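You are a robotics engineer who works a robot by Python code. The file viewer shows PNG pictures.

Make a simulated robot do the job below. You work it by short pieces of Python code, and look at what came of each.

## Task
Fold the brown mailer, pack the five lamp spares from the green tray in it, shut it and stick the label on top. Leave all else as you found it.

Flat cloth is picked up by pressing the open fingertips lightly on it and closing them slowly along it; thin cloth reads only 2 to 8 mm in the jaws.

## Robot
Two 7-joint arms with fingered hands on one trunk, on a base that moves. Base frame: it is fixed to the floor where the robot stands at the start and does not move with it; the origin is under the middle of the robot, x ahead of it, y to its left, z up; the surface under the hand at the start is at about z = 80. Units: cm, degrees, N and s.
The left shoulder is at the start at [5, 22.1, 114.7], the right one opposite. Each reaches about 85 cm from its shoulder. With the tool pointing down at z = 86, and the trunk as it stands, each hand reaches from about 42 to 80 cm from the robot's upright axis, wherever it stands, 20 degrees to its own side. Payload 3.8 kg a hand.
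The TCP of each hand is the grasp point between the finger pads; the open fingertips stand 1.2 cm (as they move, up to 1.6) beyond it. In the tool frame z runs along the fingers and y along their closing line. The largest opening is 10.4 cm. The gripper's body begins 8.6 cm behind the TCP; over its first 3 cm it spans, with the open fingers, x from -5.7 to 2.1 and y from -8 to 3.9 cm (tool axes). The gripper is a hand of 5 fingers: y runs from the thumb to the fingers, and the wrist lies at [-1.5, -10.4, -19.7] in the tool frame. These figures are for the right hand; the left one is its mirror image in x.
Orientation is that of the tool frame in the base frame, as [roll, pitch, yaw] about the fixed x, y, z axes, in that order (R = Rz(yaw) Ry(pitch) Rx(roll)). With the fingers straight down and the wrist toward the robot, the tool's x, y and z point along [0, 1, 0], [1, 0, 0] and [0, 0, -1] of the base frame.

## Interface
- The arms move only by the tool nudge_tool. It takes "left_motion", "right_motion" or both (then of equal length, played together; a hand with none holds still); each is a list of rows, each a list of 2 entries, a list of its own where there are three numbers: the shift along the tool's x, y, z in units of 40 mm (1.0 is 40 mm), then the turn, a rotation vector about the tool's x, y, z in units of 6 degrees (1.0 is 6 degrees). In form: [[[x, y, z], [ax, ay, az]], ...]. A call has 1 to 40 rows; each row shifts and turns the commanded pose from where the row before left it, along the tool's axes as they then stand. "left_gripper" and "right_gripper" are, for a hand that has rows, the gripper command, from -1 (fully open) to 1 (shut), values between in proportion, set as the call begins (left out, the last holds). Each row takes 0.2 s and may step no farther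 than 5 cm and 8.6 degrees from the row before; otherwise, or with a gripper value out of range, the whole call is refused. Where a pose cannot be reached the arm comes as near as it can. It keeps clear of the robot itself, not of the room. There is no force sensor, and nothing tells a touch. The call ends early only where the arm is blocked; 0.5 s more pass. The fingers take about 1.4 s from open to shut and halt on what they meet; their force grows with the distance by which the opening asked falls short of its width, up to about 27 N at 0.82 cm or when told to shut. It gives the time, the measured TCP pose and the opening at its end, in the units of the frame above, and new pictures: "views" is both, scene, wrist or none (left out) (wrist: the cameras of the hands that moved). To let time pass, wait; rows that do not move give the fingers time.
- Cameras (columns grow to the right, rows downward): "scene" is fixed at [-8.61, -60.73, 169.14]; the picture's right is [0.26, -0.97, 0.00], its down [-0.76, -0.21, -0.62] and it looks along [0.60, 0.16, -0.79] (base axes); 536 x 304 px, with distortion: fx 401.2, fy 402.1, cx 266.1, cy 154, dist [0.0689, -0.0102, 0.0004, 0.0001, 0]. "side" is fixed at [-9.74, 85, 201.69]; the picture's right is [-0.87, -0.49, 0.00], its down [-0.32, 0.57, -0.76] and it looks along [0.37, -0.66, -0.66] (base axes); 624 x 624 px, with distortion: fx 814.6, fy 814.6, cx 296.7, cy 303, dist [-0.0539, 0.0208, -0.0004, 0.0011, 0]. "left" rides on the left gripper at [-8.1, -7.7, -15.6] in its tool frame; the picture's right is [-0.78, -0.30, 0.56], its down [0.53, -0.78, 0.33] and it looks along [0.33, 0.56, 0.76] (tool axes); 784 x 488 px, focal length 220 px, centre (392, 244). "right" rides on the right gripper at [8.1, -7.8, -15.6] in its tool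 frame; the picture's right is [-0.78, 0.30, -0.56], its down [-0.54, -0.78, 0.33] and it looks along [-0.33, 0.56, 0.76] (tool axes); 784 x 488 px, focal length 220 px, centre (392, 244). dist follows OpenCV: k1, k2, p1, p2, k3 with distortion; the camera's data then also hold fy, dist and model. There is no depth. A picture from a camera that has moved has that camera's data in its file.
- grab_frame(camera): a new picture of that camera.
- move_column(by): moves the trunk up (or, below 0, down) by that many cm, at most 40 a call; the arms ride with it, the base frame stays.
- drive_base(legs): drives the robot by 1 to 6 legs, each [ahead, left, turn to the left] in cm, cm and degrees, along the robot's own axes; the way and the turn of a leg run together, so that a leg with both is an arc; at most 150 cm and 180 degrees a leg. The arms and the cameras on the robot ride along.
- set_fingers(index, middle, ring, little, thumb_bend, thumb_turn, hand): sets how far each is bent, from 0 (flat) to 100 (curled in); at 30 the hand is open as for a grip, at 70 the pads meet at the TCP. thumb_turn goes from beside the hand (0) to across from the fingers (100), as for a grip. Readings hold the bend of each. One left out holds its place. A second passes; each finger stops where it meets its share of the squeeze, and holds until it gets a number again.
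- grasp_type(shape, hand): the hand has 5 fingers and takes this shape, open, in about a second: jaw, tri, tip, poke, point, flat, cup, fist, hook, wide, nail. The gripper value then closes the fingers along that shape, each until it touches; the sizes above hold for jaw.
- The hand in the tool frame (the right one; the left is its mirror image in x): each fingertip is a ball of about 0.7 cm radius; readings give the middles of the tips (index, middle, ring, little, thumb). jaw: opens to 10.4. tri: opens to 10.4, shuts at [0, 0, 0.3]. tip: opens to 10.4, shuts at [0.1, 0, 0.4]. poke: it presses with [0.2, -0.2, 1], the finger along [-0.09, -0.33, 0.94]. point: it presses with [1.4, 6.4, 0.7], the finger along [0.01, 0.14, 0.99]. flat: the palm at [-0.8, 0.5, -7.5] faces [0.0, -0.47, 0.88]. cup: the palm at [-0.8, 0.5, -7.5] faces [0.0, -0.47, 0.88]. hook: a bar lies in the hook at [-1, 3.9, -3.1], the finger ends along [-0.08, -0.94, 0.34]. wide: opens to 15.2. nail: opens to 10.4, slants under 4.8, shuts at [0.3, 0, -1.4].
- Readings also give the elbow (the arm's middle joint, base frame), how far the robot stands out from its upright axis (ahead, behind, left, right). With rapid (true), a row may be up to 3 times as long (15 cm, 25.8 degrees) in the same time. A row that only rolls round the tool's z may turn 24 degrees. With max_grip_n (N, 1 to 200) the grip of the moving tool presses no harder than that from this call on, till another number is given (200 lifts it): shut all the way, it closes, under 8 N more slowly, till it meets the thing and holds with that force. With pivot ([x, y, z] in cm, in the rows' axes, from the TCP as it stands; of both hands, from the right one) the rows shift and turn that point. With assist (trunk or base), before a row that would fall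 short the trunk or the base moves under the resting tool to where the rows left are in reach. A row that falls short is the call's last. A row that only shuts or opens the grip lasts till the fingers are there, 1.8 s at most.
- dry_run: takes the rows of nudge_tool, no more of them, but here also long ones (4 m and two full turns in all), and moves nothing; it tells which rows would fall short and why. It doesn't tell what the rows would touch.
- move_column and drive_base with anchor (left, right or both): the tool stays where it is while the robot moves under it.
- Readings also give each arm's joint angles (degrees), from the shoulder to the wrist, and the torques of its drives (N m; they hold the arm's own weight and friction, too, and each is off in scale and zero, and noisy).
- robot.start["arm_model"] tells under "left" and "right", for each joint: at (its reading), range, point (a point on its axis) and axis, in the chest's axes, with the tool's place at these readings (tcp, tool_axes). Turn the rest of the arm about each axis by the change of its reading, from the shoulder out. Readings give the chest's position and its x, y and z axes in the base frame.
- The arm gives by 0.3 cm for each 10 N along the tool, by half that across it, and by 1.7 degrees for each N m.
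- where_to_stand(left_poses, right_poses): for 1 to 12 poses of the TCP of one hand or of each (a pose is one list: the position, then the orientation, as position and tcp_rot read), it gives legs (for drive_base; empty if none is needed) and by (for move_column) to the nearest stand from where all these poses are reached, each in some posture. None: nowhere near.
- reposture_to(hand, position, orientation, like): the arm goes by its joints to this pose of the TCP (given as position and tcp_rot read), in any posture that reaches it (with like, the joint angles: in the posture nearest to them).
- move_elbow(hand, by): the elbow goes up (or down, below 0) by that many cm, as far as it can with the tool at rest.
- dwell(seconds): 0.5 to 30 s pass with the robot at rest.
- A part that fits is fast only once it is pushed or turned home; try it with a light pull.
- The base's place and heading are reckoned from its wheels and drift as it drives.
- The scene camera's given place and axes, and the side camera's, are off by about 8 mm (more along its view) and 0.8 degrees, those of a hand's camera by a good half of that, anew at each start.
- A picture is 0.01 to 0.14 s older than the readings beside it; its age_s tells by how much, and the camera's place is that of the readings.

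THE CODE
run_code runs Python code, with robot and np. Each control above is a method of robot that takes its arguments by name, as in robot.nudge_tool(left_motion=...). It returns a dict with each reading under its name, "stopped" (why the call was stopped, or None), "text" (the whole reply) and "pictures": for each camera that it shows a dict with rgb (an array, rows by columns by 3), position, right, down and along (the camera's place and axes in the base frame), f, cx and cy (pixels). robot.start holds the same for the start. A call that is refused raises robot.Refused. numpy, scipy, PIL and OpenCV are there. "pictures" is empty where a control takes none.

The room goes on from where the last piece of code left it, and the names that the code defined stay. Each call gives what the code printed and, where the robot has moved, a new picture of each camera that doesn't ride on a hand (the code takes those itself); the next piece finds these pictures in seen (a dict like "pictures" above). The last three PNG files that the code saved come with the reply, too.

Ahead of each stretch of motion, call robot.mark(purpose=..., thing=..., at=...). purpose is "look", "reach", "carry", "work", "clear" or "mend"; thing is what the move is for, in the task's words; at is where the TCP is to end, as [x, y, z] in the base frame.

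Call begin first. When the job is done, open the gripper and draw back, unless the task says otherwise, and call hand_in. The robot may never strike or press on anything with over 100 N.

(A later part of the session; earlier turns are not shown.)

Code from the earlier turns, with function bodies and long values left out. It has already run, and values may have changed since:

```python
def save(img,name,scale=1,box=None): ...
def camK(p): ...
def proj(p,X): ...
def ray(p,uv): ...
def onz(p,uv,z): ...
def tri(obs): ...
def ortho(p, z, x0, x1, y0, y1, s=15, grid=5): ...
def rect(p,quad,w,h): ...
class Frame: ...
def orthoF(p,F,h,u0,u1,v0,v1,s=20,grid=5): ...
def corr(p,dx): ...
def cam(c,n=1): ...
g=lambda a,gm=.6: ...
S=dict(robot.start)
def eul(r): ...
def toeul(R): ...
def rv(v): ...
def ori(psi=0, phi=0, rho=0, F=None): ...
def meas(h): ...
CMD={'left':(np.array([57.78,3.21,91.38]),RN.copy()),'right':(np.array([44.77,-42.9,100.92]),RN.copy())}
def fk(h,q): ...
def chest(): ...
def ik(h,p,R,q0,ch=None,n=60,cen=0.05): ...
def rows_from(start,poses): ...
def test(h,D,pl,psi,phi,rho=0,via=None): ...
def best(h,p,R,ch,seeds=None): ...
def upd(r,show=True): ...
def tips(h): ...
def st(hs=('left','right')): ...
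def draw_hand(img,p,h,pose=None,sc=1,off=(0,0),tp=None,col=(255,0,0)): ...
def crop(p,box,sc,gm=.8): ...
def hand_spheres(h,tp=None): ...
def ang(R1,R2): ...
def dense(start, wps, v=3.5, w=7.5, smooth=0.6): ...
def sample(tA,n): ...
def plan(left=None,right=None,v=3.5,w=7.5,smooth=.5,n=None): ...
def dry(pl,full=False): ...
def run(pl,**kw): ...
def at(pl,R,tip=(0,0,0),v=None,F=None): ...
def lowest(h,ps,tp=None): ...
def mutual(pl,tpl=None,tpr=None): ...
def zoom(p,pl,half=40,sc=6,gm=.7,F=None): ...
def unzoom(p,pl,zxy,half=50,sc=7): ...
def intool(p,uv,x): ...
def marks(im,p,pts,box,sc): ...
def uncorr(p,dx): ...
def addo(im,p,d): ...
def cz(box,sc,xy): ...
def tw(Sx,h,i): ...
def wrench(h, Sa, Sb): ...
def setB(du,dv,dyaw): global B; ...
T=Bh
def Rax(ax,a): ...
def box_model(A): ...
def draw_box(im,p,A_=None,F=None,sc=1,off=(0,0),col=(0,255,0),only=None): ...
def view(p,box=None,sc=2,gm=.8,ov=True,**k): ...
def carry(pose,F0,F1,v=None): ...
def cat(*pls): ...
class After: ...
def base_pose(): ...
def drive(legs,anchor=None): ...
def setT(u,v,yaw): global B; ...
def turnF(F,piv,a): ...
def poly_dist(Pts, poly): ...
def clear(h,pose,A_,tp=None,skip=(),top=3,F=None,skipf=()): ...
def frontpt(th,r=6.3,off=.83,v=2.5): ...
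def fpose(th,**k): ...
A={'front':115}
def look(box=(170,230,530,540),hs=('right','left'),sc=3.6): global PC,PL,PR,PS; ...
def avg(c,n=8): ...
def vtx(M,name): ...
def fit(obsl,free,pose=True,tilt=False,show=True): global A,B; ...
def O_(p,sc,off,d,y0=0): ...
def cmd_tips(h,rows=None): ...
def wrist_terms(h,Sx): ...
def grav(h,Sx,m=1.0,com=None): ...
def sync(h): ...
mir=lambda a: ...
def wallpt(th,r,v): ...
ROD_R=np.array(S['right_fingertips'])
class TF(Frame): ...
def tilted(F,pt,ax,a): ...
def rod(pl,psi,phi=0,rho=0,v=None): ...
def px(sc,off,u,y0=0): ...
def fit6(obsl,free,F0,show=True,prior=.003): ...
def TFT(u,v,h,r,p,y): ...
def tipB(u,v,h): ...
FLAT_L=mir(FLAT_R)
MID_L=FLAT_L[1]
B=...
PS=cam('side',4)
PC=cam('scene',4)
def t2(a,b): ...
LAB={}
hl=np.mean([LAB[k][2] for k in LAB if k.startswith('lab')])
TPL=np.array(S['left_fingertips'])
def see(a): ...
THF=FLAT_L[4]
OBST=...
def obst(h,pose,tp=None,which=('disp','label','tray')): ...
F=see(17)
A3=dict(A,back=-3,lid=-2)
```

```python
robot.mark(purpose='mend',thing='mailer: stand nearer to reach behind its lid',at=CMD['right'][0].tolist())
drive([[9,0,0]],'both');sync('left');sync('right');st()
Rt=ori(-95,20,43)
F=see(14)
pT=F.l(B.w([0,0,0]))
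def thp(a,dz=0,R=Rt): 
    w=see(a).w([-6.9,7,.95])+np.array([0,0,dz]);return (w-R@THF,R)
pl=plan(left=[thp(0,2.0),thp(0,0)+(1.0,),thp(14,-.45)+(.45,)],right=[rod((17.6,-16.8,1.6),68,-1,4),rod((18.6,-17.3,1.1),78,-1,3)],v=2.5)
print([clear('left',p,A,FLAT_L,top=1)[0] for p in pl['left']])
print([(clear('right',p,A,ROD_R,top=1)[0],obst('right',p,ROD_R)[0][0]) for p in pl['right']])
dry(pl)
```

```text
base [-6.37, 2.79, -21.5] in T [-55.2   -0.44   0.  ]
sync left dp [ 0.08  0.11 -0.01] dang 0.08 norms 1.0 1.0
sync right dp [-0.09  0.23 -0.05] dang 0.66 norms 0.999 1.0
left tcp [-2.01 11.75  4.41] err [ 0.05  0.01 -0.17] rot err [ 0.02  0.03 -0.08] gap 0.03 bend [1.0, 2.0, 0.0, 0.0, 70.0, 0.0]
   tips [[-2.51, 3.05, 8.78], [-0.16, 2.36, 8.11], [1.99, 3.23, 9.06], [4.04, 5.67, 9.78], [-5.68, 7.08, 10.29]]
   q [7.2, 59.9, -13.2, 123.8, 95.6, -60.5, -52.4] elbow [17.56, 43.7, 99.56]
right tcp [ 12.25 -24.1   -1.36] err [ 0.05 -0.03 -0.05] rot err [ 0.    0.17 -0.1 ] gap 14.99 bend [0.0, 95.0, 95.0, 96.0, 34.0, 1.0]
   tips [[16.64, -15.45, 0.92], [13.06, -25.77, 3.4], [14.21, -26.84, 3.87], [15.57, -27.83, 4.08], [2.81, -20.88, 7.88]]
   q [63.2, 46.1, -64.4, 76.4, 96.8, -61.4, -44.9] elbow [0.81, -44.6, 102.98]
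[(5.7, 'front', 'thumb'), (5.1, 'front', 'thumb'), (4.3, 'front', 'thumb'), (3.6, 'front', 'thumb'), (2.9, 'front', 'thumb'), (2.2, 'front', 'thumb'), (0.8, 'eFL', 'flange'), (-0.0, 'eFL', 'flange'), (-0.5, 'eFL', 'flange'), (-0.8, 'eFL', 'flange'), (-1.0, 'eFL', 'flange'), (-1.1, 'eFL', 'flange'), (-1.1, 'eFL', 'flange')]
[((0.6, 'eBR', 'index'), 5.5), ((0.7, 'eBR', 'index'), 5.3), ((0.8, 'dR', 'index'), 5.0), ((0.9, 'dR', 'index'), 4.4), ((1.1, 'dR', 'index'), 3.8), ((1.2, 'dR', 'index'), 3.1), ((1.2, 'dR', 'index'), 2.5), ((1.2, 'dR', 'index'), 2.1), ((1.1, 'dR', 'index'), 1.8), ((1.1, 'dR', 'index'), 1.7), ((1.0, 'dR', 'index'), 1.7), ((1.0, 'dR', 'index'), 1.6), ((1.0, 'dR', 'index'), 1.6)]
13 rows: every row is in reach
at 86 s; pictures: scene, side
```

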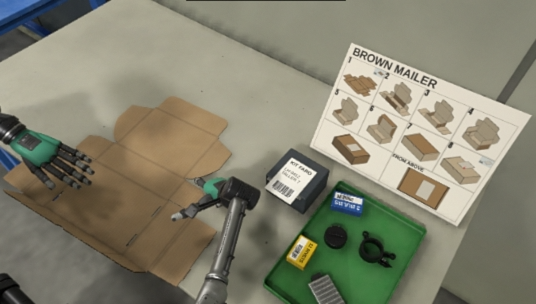

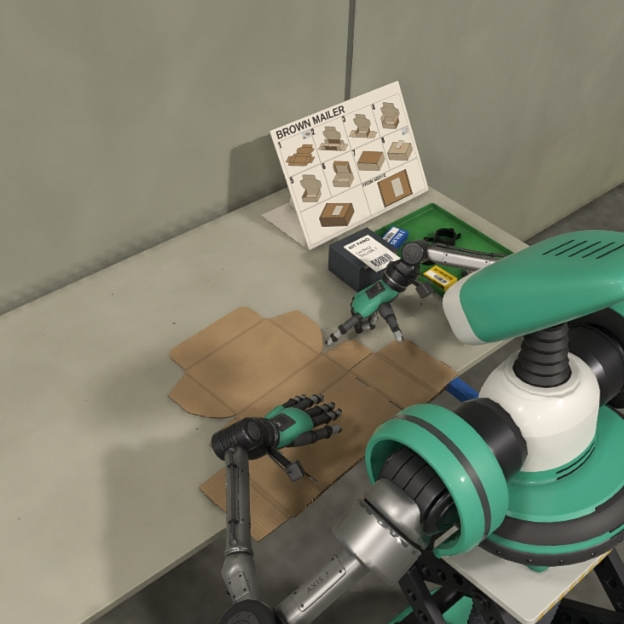

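```python
print(np.array(S['left_fingertips']));print(FLAT_L);print(TPL)
print(B.l(cmd_tips('left')))
PL=cam('left',2);PR=cam('right',4);PS=cam('side');save(np.vstack([view(PR,sc=1.6),view(PL,sc=1.6)]),'hc.png');save(view(PS,(170,230,530,540),sc=3.6),'side.png')
print(robot.start.keys())
```

```text
[[-1.21  9.43 -2.17]
 [ 1.08 10.12 -1.31]
 [ 3.29  9.68 -2.39]
 [ 5.53  7.65 -3.64]
 [-4.04  5.64 -4.66]]
[[-1.05  9.5  -2.25]
 [ 1.1  10.6  -1.9 ]
 [ 3.2   9.65 -2.25]
 [ 5.4   7.45 -3.45]
 [-4.1   5.7  -4.7 ]]
[[-1.13  9.32 -1.95]
 [ 1.09 10.4  -1.59]
 [ 3.13  9.4  -2.06]
 [ 5.35  7.33 -3.24]
 [-4.58  5.39 -4.59]]
[[-2.55  3.05  8.9 ]
 [-0.19  2.35  8.3 ]
 [ 1.95  3.25  9.3 ]
 [ 3.99  5.67  9.9 ]
 [-5.72  7.06 10.5 ]]
dict_keys(['stopped', 'text', 'time_s', 'left_position', 'left_tcp_rot', 'left_finger_gap', 'left_shape', 'left_bend', 'left_fingertips', 'left_joint angles', 'left_joint torques', 'left_elbow', 'right_position', 'right_tcp_rot', 'right_finger_gap', 'right_shape', 'right_bend', 'right_fingertips', 'right_joint angles', 'right_joint torques', 'right_elbow', 'trunk travel left (down, up)', 'robot x, y, heading', 'stands out', 'chest position', 'chest axes', 'pictures', 'arm_model'])
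at 86 s; pictures: scene, side, hc.png, side.png
```

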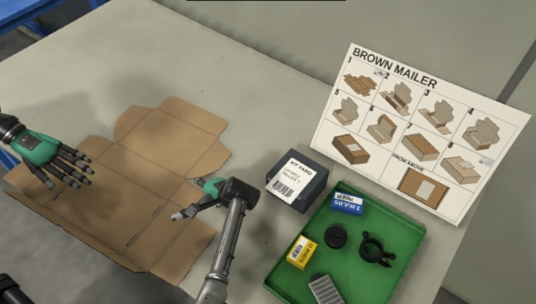

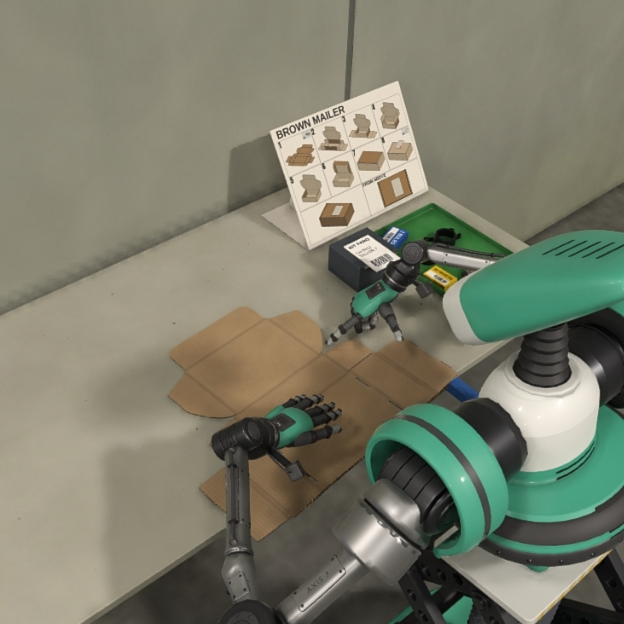

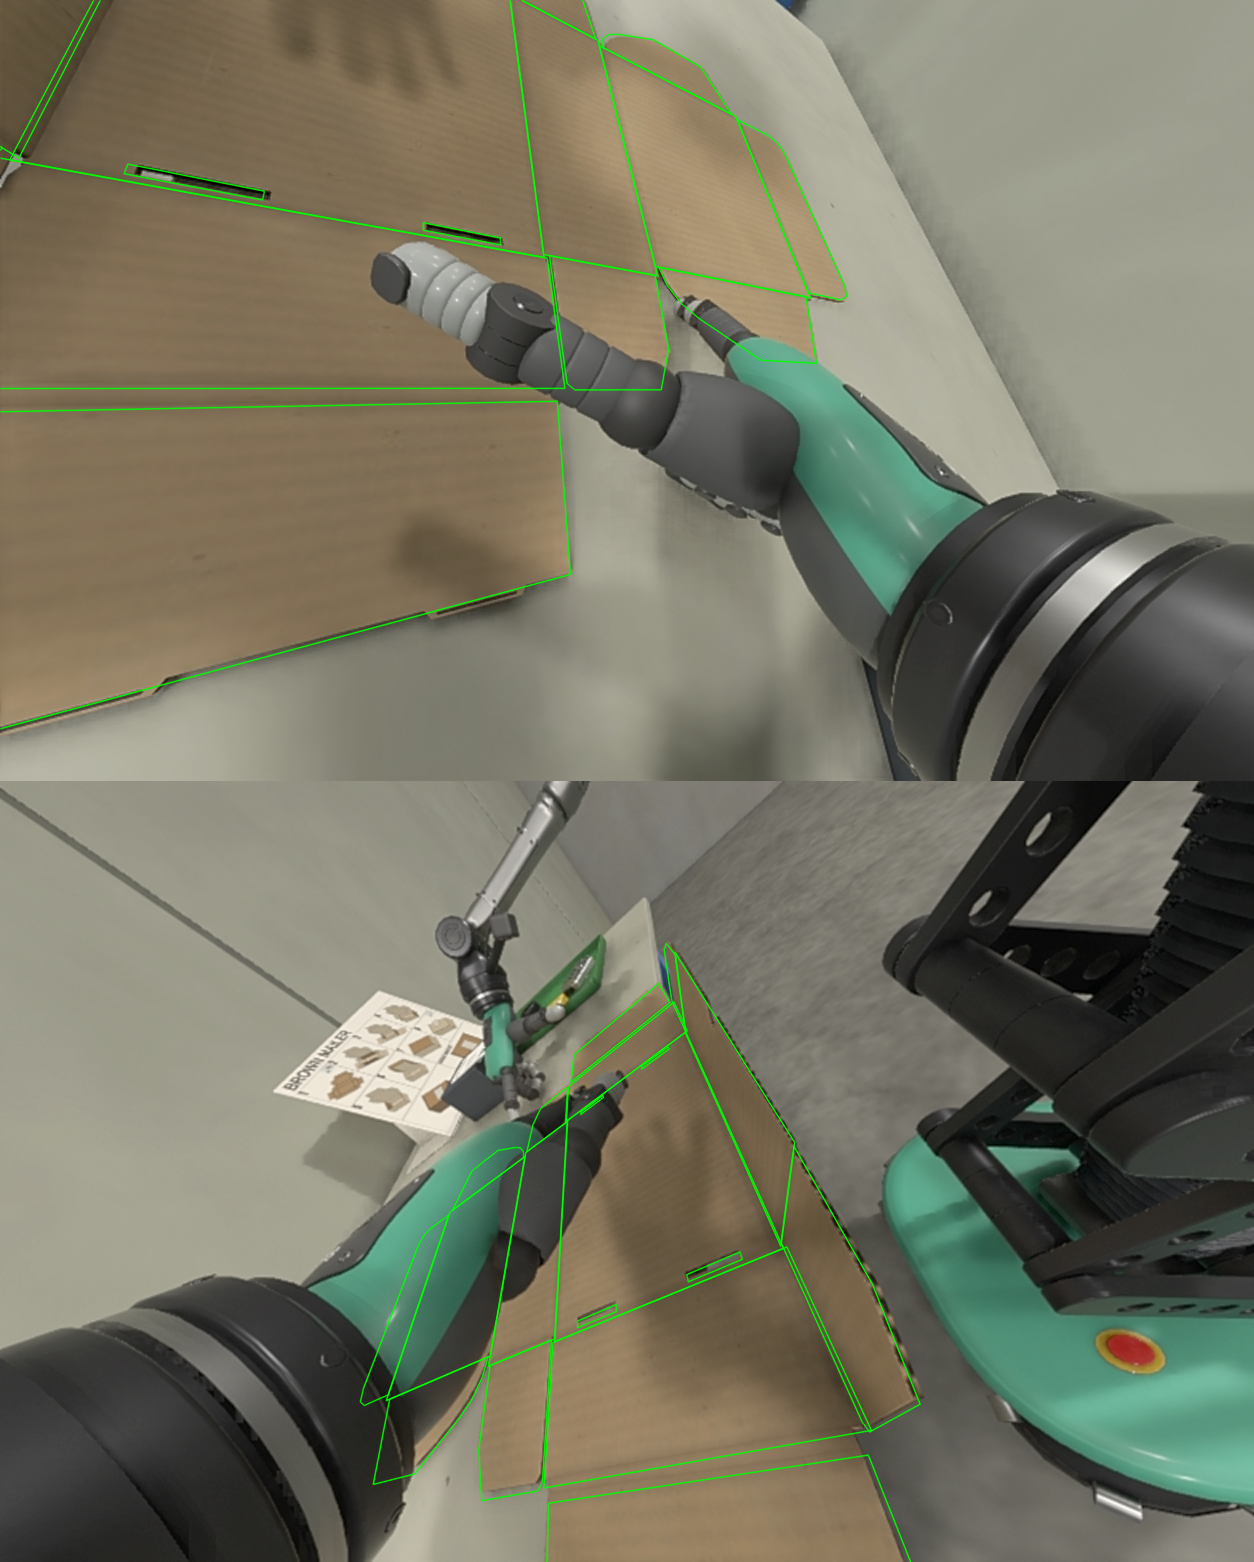

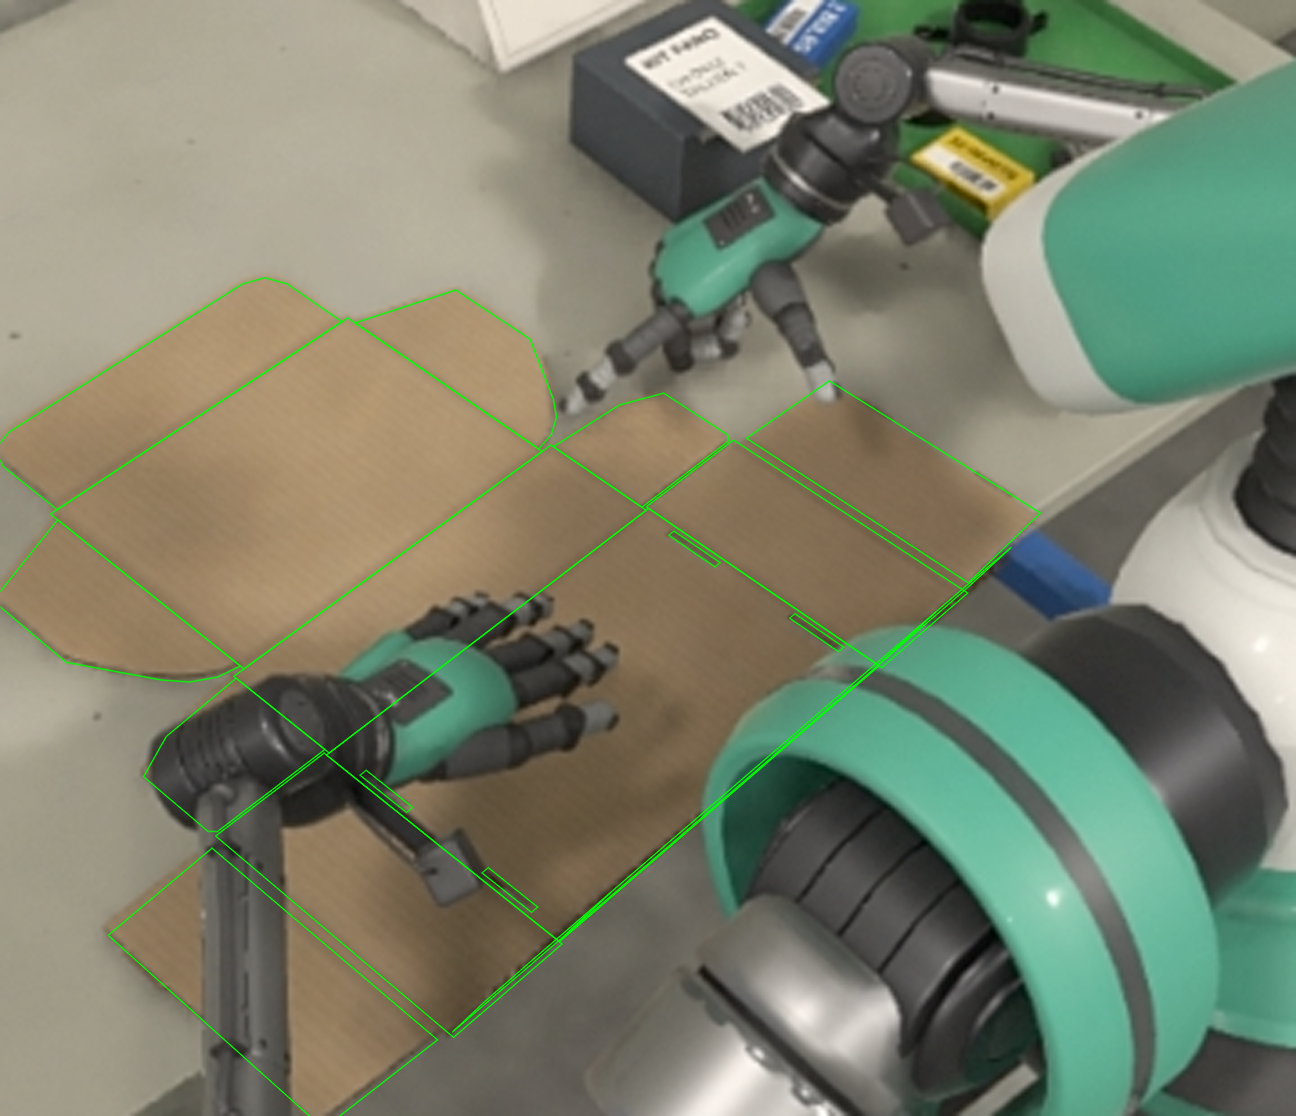

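```python
FL_L=np.array(S['left_fingertips']);THF=FL_L[4]
for psi,phi in[(-95,20),(-98,16),(-100,14),(-100,18),(-104,16)]:
    o=[]
    for a,rho,dz in[(0,30,0),(7,36,-.4),(14,42,-.45)]:
        p=thp(a,dz,ori(psi,phi,rho));c=clear('left',p,A,FL_L,F=see(a),top=8)
        o.append([x for x in c if (x[1],x[2])!=('base','thumb')][:2]+[round(see(a).l(FL_L[0]@p[1].T+p[0])[2],2)])
    print(psi,phi,o)
```

```text
-95 20 [[(0.6, 'base', 'index'), (0.8, 'sL', 'thumb'), np.float64(1.55)], [(0.1, 'base', 'index'), (0.4, 'sL', 'thumb'), np.float64(1.05)], [(-0.0, 'base', 'index'), (0.4, 'sL', 'thumb'), np.float64(0.89)]]
-98 16 [[(0.4, 'base', 'index'), (0.9, 'front', 'thumb'), np.float64(1.28)], [(-0.1, 'base', 'index'), (0.4, 'base', 'middle'), np.float64(0.82)], [(-0.2, 'base', 'index'), (0.2, 'base', 'middle'), np.float64(0.69)]]
-100 14 [[(0.2, 'base', 'index'), (0.8, 'base', 'middle'), np.float64(1.15)], [(-0.2, 'base', 'index'), (0.3, 'base', 'middle'), np.float64(0.7)], [(-0.3, 'base', 'index'), (0.1, 'base', 'middle'), np.float64(0.6)]]
-100 18 [[(0.5, 'base', 'index'), (0.9, 'front', 'thumb'), np.float64(1.42)], [(0.0, 'base', 'index'), (0.6, 'base', 'middle'), np.float64(0.96)], [(-0.1, 'base', 'index'), (0.4, 'base', 'middle'), np.float64(0.84)]]
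-104 16 [[(0.4, 'base', 'index'), (0.9, 'front', 'thumb'), np.float64(1.28)], [(-0.1, 'base', 'index'), (0.5, 'base', 'middle'), np.float64(0.87)], [(-0.1, 'base', 'index'), (0.4, 'base', 'middle'), np.float64(0.79)]]
at 86 s; pictures: none, as the robot has not moved
```

```python
p1=plan(left=[thp(0,2.0,ori(-96,20,26)),thp(0,0.1,ori(-98,20,31))+(1.2,)],right=[rod((17.6,-16.8,1.6),68,-1,4),rod((18.6,-17.3,1.15),78,-1,3)],v=2.5,w=6)
with After(p1): p2=plan(left=[thp(7,-.4,ori(-98,20,38)),thp(14,-.45,ori(-98,20,44))],v=.45,w=3.5)
pl=cat(p1,p2)
print([clear('left',p,A,FL_L,top=1)[0] for p in p1['left']]);print(clear('left',pl['left'][-1],A,FL_L,F=see(14),top=5))
if dry(pl):
    robot.mark(purpose='work',thing='mailer: tip the lid up over the table edge',at=pl['left'][-1][0].tolist())
    run(pl);st()
    B_=B;B=see(14);look();B=B_
```

```text
[(5.7, 'front', 'thumb'), (5.0, 'front', 'thumb'), (4.0, 'front', 'thumb'), (3.1, 'front', 'thumb'), (2.2, 'front', 'thumb'), (1.4, 'base', 'thumb'), (0.3, 'base', 'thumb'), (0.1, 'base', 'thumb')]
[(-0.4, 'base', 'thumb'), (0.1, 'base', 'index'), (0.4, 'sL', 'thumb'), (0.6, 'front', 'thumb'), (0.7, 'base', 'middle')]
14 rows: every row is in reach
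TEXT: left joints allow a turn about the tool's z of: [230.0, -100.0] | right joints allow a turn about the tool's z of: [190.0, -10.0]
left tcp [-0.39 11.22 -2.54] err [-0.15 -0.    0.2 ] rot err [-0.33  0.3  -0.02] gap 0.03 bend [1.0, 1.0, 0.0, 0.0, 32.0, 2.0]
   tips [[-3.89, 3.11, 1.49], [-1.82, 2.31, 2.72], [-0.73, 3.51, 4.58], [0.39, 6.14, 6.17], [-7.05, 7.01, 0.12]]
   q [-22.2, 41.6, -3.2, 122.0, 98.2, -34.8, -115.9] elbow [5.02, 42.77, 94.09]
right tcp [ 17.72 -26.93  -1.31] err [ 0.12  0.03 -0.05] rot err [ 0.1  -0.02 -0.36] gap 14.99 bend [0.0, 95.0, 95.0, 96.0, 34.0, 1.0]
   tips [[18.8, -17.32, 1.09], [18.69, -28.25, 3.53], [20.1, -28.88, 4.1], [21.69, -29.35, 4.42], [7.11, -27.07, 7.18]]
   q [72.3, 28.5, -62.3, 40.8, 100.9, -77.4, -80.8] elbow [9.02, -39.66, 104.17]
at 90 s; pictures: scene, side, hc.png, side.png
```

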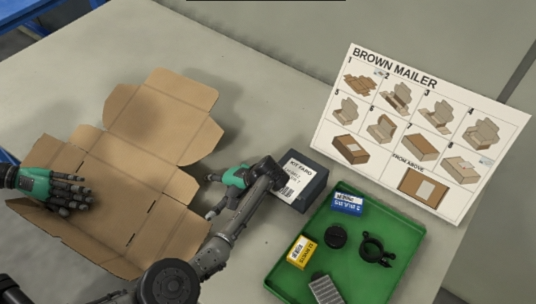

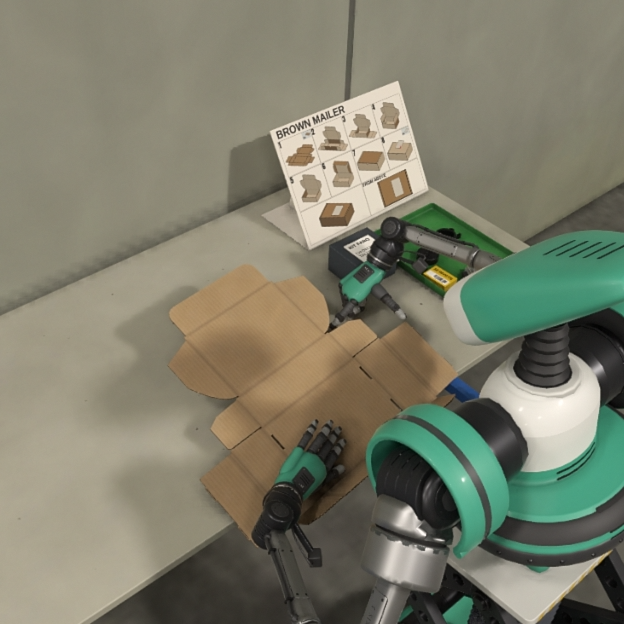

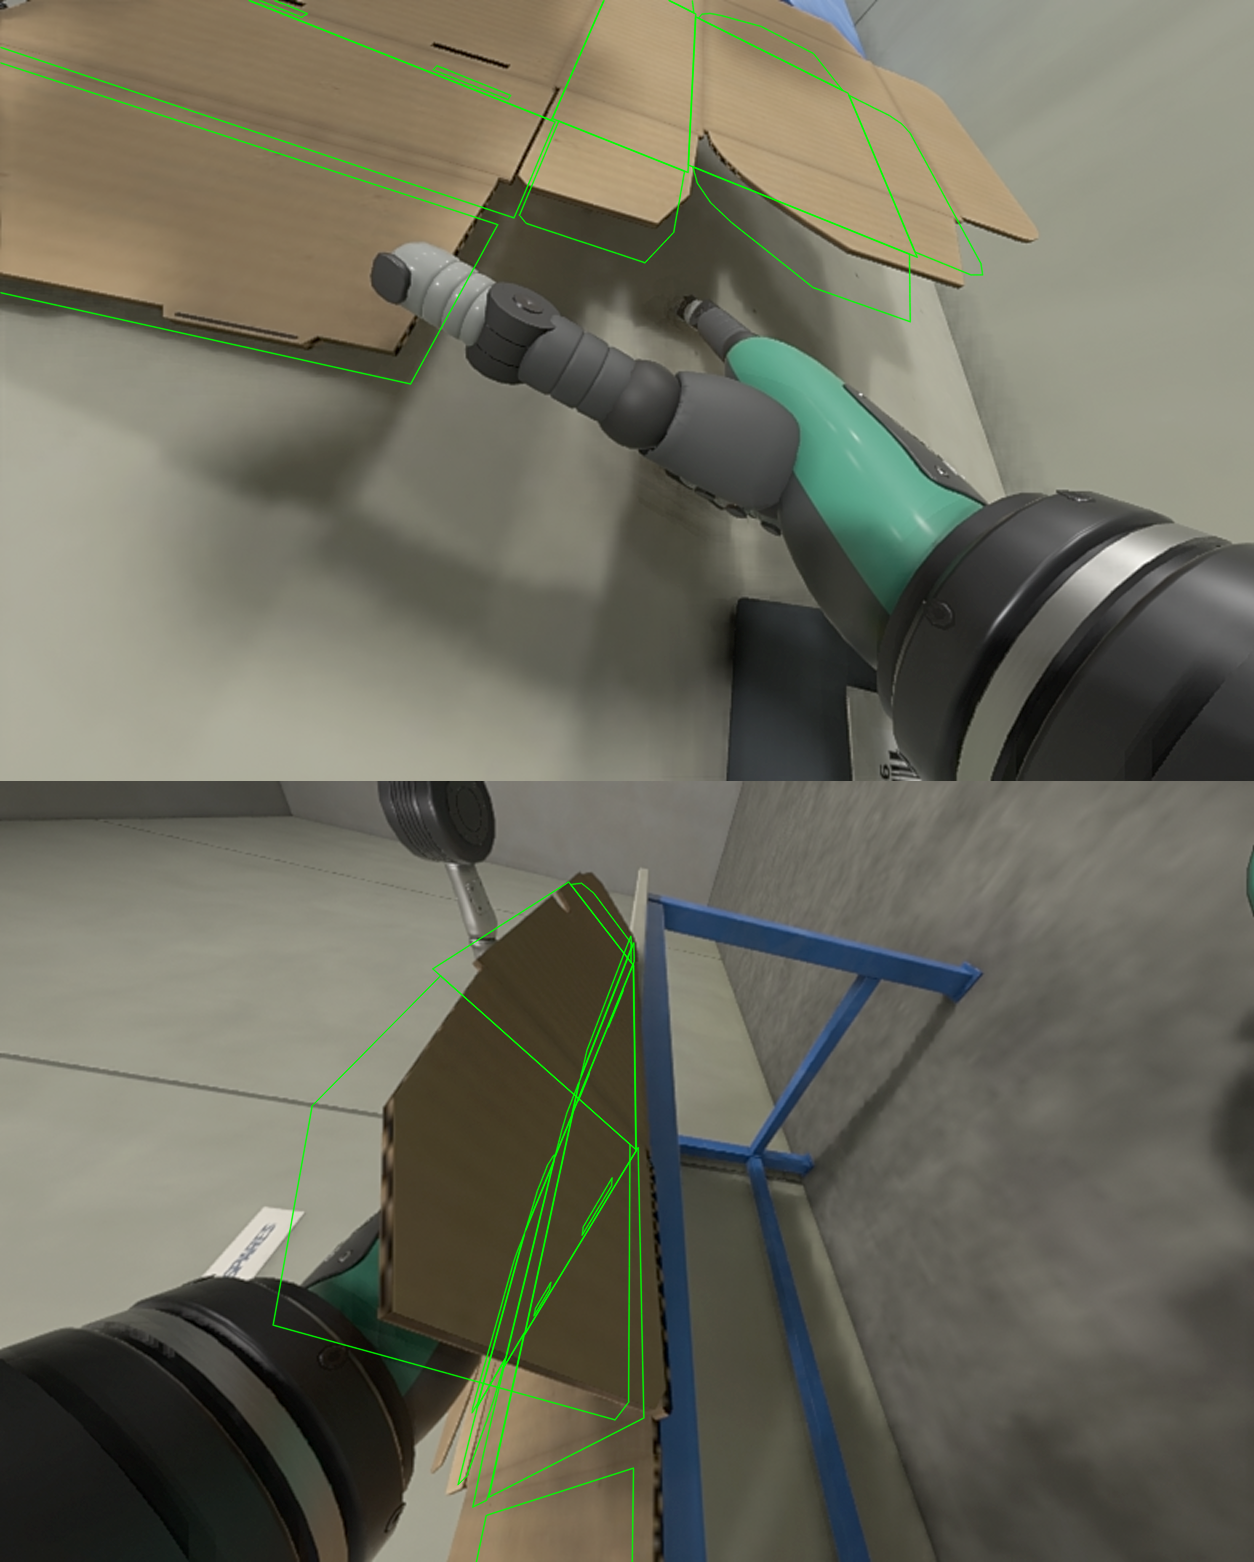

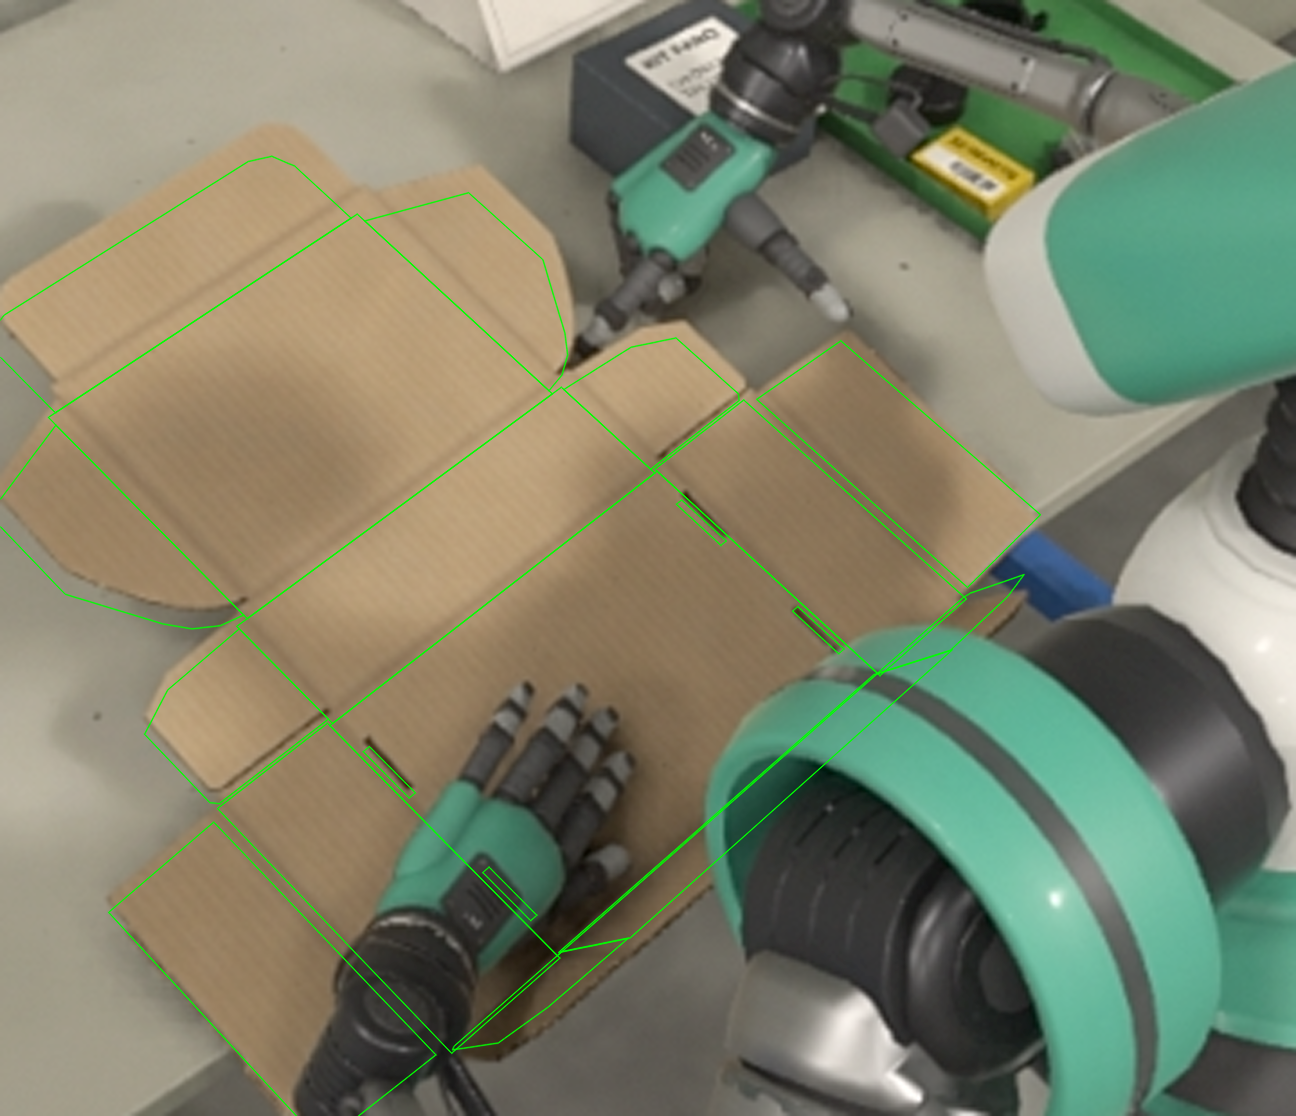

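```python
ob=O_(PS,3.6,(170,230),[(('slot1L',0),(413,787)),(('slot1L',1),(367,738)),(('slot1R',1),(685,492)),(('slot1R',0),(727,536)),(('slot-1R',0),(796,608)),(('iL',2),(108,903)),(('iR',2),(848,333)),(('iR',3),(1036,516)),(('dR',5),(480,166)),(('eBR',3),(684,322)),(('eFR',3),(1025,594)),(('eFL',3),(499,1060))])
ob+=O_(PR,1.6,(0,0),[(('slot1R',0),(433,44)),(('slot1R',1),(508,67)),(('iR',2),(397,351)),(('dR',0),(705,131)),(('dR',6),(956,219)),(('dR',5),(962,285)),(('eBR',3),(657,221))])
ob+=O_(PL,1.6,(0,0),[(('eFL',3),(381,1313)),(('eFL',4),(386,1106))],781)
Bact,A2=fit6(ob,['front','back','lid','sL','sR','dR','eFL'],see(18))
print(B.l(Bact.w(box_model(A2)['dR'])).round(1))
def tipB(u,v,h,dh): w=B.l(Bact.w([u,v,dh]));return (w[0],w[1],h)
for o in[(78,-1,3),(82,0,2)]:
  for h in(1.2,2.2,3):
    for v in(-11,-10,-9.2):
        p=rod((18.3,v,h),*o);print(o,h,v,clear('right',p,A2,ROD_R,F=Bact,top=3))
```

```text
o in T [-15.13   3.03   1.48] rpy in T [ -1.5 -21.9   6.4] {'front': 73.6, 'back': -6.1, 'lid': 1.8, 'sL': -1.5, 'sR': 0.5, 'dR': 0.4, 'eFL': -4.7} resid [0.7 0.9 0.6 0.2 0.5 0.8 2.2 0.6 1.3 0.7 4.3 1.3 1.6 1.  1.8 1.5 2.8 0.5 4.3 1.3 1.1]
[[ 15.  -11.6   7.2]
 [ 15.3 -13.    7.3]
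 [ 16.1 -14.3   7.6]
 [ 17.2 -15.3   8. ]
 [ 21.6 -18.1   9.5]
 [ 27.6 -18.1  11.4]
 [ 29.8 -11.5  11.9]]
(78, -1, 3) 1.2 -11 [(0.8, 'eBR', 'thumb'), (1.2, 'iR', 'thumb'), (1.3, 'sR', 'thumb')]
(78, -1, 3) 1.2 -10 [(-0.1, 'eBR', 'thumb'), (0.8, 'dR', 'palm'), (1.1, 'sR', 'thumb')]
(78, -1, 3) 1.2 -9.2 [(-0.5, 'eBR', 'thumb'), (0.2, 'dR', 'palm'), (1.1, 'sR', 'thumb')]
(78, -1, 3) 2.2 -11 [(0.7, 'dR', 'palm'), (1.3, 'eBR', 'thumb'), (1.6, 'dR', 'index')]
(78, -1, 3) 2.2 -10 [(0.0, 'dR', 'palm'), (0.7, 'eBR', 'thumb'), (1.1, 'dR', 'index')]
(78, -1, 3) 2.2 -9.2 [(-0.4, 'dR', 'palm'), (0.5, 'eBR', 'thumb'), (0.8, 'dR', 'index')]
(78, -1, 3) 3 -11 [(0.4, 'dR', 'palm'), (0.8, 'dR', 'index'), (1.1, 'dR', 'middle')]
(78, -1, 3) 3 -10 [(-0.5, 'dR', 'palm'), (0.4, 'dR', 'index'), (0.6, 'dR', 'middle')]
(78, -1, 3) 3 -9.2 [(-1.1, 'dR', 'palm'), (0.0, 'dR', 'index'), (0.4, 'dR', 'middle')]
(82, 0, 2) 1.2 -11 [(0.8, 'iR', 'thumb'), (1.1, 'eBR', 'thumb'), (1.4, 'sR', 'thumb')]
(82, 0, 2) 1.2 -10 [(0.1, 'eBR', 'thumb'), (0.8, 'dR', 'palm'), (0.8, 'sR', 'thumb')]
(82, 0, 2) 1.2 -9.2 [(-0.6, 'eBR', 'thumb'), (0.3, 'dR', 'palm'), (0.7, 'sR', 'thumb')]
(82, 0, 2) 2.2 -11 [(0.6, 'dR', 'palm'), (1.5, 'eBR', 'thumb'), (1.7, 'dR', 'index')]
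(82, 0, 2) 2.2 -10 [(0.0, 'dR', 'palm'), (0.7, 'eBR', 'thumb'), (1.3, 'dR', 'index')]
(82, 0, 2) 2.2 -9.2 [(-0.4, 'dR', 'palm'), (0.3, 'eBR', 'thumb'), (0.9, 'dR', 'index')]
(82, 0, 2) 3 -11 [(0.2, 'dR', 'palm'), (1.0, 'dR', 'index'), (1.1, 'dR', 'middle')]
(82, 0, 2) 3 -10 [(-0.6, 'dR', 'palm'), (0.6, 'dR', 'index'), (0.7, 'dR', 'middle')]
(82, 0, 2) 3 -9.2 [(-1.1, 'dR', 'palm'), (0.2, 'dR', 'index'), (0.6, 'dR', 'middle')]
at 90 s; pictures: none, as the robot has not moved
```

```python
pR=plan(right=[rod((18.6,-10.4,1.7),80,0,2.5)],v=1.8)
th0=CMD['left'][0]+CMD['left'][1]@THF
R1=ori(-94,20,33);w1=(th0+np.array([0,0,.1])-R1@THF,R1)
ix=B.l(w1[0]+R1@FL_L[0]);print('index',ix)
w2=at((ix[0]+.3,ix[1],.45),ori(-90,18,16),FL_L[0])
w3=at((-1.0,2.3,-.8),ori(-87,13,-4),MID_L)
with After(pR): pL=plan(left=[w1,w2,w3],right=[rod((18.5,-10.3,2.6),82,0,2)],v=.6,w=4)
for p in pL['left']: print(B.l(FL_L@p[1].T+p[0]).round(1)[[4,0,1,2]].tolist(),clear('left',p,A,FL_L,skip=('base',),top=1))
print(clear('left',(w3[0]+np.array([0,0,.6]),w3[1]),dict(A,back=135,lid=20),FLAT_L,skip=('base',),top=5))
pl=cat(pR,pL);dry(pl)
```

```text
index [-3.58  3.01  0.58]
[[-7.0, 7.0, -0.3], [-3.8, 3.0, 1.1], [-1.6, 2.4, 2.3], [-0.6, 3.5, 4.3]] [(-0.7, 'eFL', 'flange')]
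[[-7.1, 7.0, -0.2], [-3.7, 3.0, 1.0], [-1.5, 2.4, 2.0], [-0.3, 3.5, 3.9]] [(-0.4, 'eFL', 'flange')]
[[-7.1, 7.0, -0.2], [-3.6, 3.0, 0.7], [-1.3, 2.4, 1.6], [-0.1, 3.4, 3.5]] [(-0.3, 'sL', 'thumb')]
[[-7.0, 7.0, -0.1], [-3.6, 3.0, 0.6], [-1.2, 2.4, 1.3], [0.2, 3.4, 3.1]] [(-0.2, 'sL', 'thumb')]
[[-7.0, 7.1, 0.2], [-3.5, 3.0, 0.6], [-1.1, 2.4, 1.1], [0.4, 3.4, 2.8]] [(0.1, 'sL', 'thumb')]
[[-6.9, 7.1, 0.4], [-3.4, 3.0, 0.5], [-1.0, 2.3, 0.9], [0.6, 3.3, 2.5]] [(0.3, 'sL', 'thumb')]
[[-6.8, 7.1, 0.6], [-3.3, 3.0, 0.5], [-0.9, 2.3, 0.7], [0.8, 3.3, 2.2]] [(0.5, 'sL', 'thumb')]
[[-6.7, 7.1, 0.8], [-3.3, 3.0, 0.4], [-0.8, 2.3, 0.4], [1.0, 3.2, 1.8]] [(0.7, 'sL', 'thumb')]
[[-6.6, 7.2, 0.9], [-3.3, 3.1, 0.2], [-0.9, 2.4, 0.1], [1.1, 3.3, 1.4]] [(0.8, 'sL', 'thumb')]
[[-6.5, 7.3, 1.0], [-3.3, 3.2, 0.0], [-0.9, 2.4, -0.3], [1.1, 3.3, 0.9]] [(0.8, 'sL', 'thumb')]
[[-6.4, 7.4, 1.1], [-3.3, 3.3, -0.2], [-0.9, 2.5, -0.7], [1.2, 3.3, 0.4]] [(0.9, 'sL', 'thumb')]
[[-6.3, 7.5, 1.1], [-3.3, 3.3, -0.4], [-1.0, 2.6, -1.1], [1.2, 3.4, -0.2]] [(0.9, 'sL', 'thumb')]
[[-6.2, 7.6, 1.1], [-3.3, 3.4, -0.6], [-1.1, 2.6, -1.4], [1.2, 3.4, -0.6]] [(0.9, 'sL', 'thumb')]
[[-6.2, 7.6, 1.1], [-3.3, 3.4, -0.6], [-1.1, 2.6, -1.5], [1.2, 3.4, -0.7]] [(0.8, 'sL', 'thumb')]
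[(-0.1, 'dL', 'palm'), (0.2, 'eBL', 'palm'), (0.4, 'dL', 'flange'), (0.7, 'back', 'palm'), (1.0, 'lid', 'palm')]
20 rows: every row is in reach
at 90 s; pictures: scene, side
```

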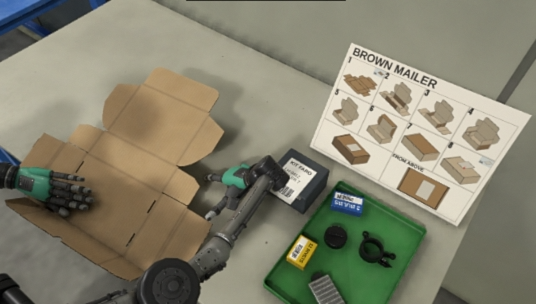

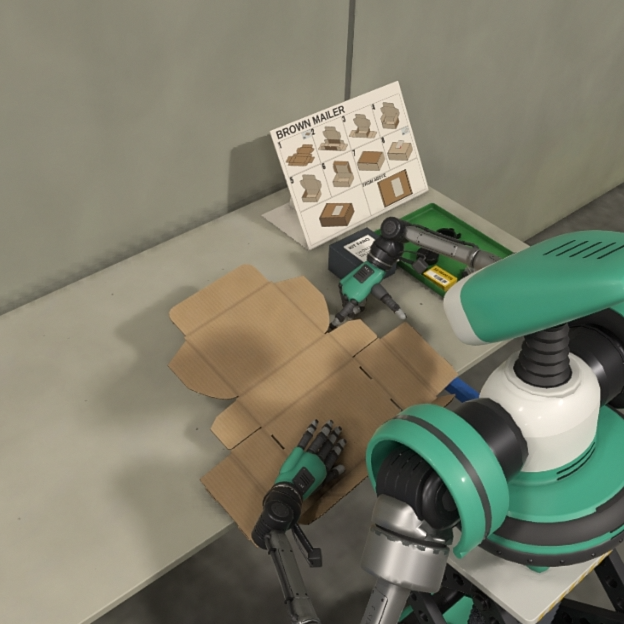

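```python
robot.mark(purpose='reach',thing="mailer's lid, from below; left hand holds the base",at=pl['right'][-1][0].tolist())
S_a=dict(S)
run(pl);st()
A['back']=22;A['lid']=5;A['dR']=12
look()
```

```text
TEXT: left joints allow a turn about the tool's z of: [150.0, -160.0] | right joints allow a turn about the tool's z of: [190.0, -10.0]
left tcp [-2.49 11.82 -3.99] err [ 0.25 -0.33  0.97] rot err [-3.12 -1.4  -0.13] gap 0.03 bend [0.0, 0.0, 0.0, 0.0, 70.0, 0.0]
   tips [[-3.17, 3.26, 1.07], [-0.83, 2.03, 1.17], [1.34, 3.04, 1.39], [3.53, 5.74, 1.59], [-6.11, 7.54, 2.33]]
   q [6.0, 51.7, -19.4, 111.0, 95.9, -61.3, -67.3] elbow [16.02, 41.43, 95.41]
right tcp [ 18.25 -19.94  -0.14] err [ 0.03  0.03 -0.18] rot err [-0.18  0.13 -0.4 ] gap 15.08 bend [0.0, 95.0, 95.0, 96.0, 34.0, 1.0]
   tips [[18.63, -10.2, 2.5], [19.23, -21.24, 4.7], [20.67, -21.77, 5.29], [22.29, -22.14, 5.64], [7.53, -20.9, 8.16]]
   q [72.4, 24.0, -62.0, 45.2, 98.2, -76.1, -76.4] elbow [10.83, -38.1, 104.01]
at 95 s; pictures: scene, side, hc.png, side.png
```

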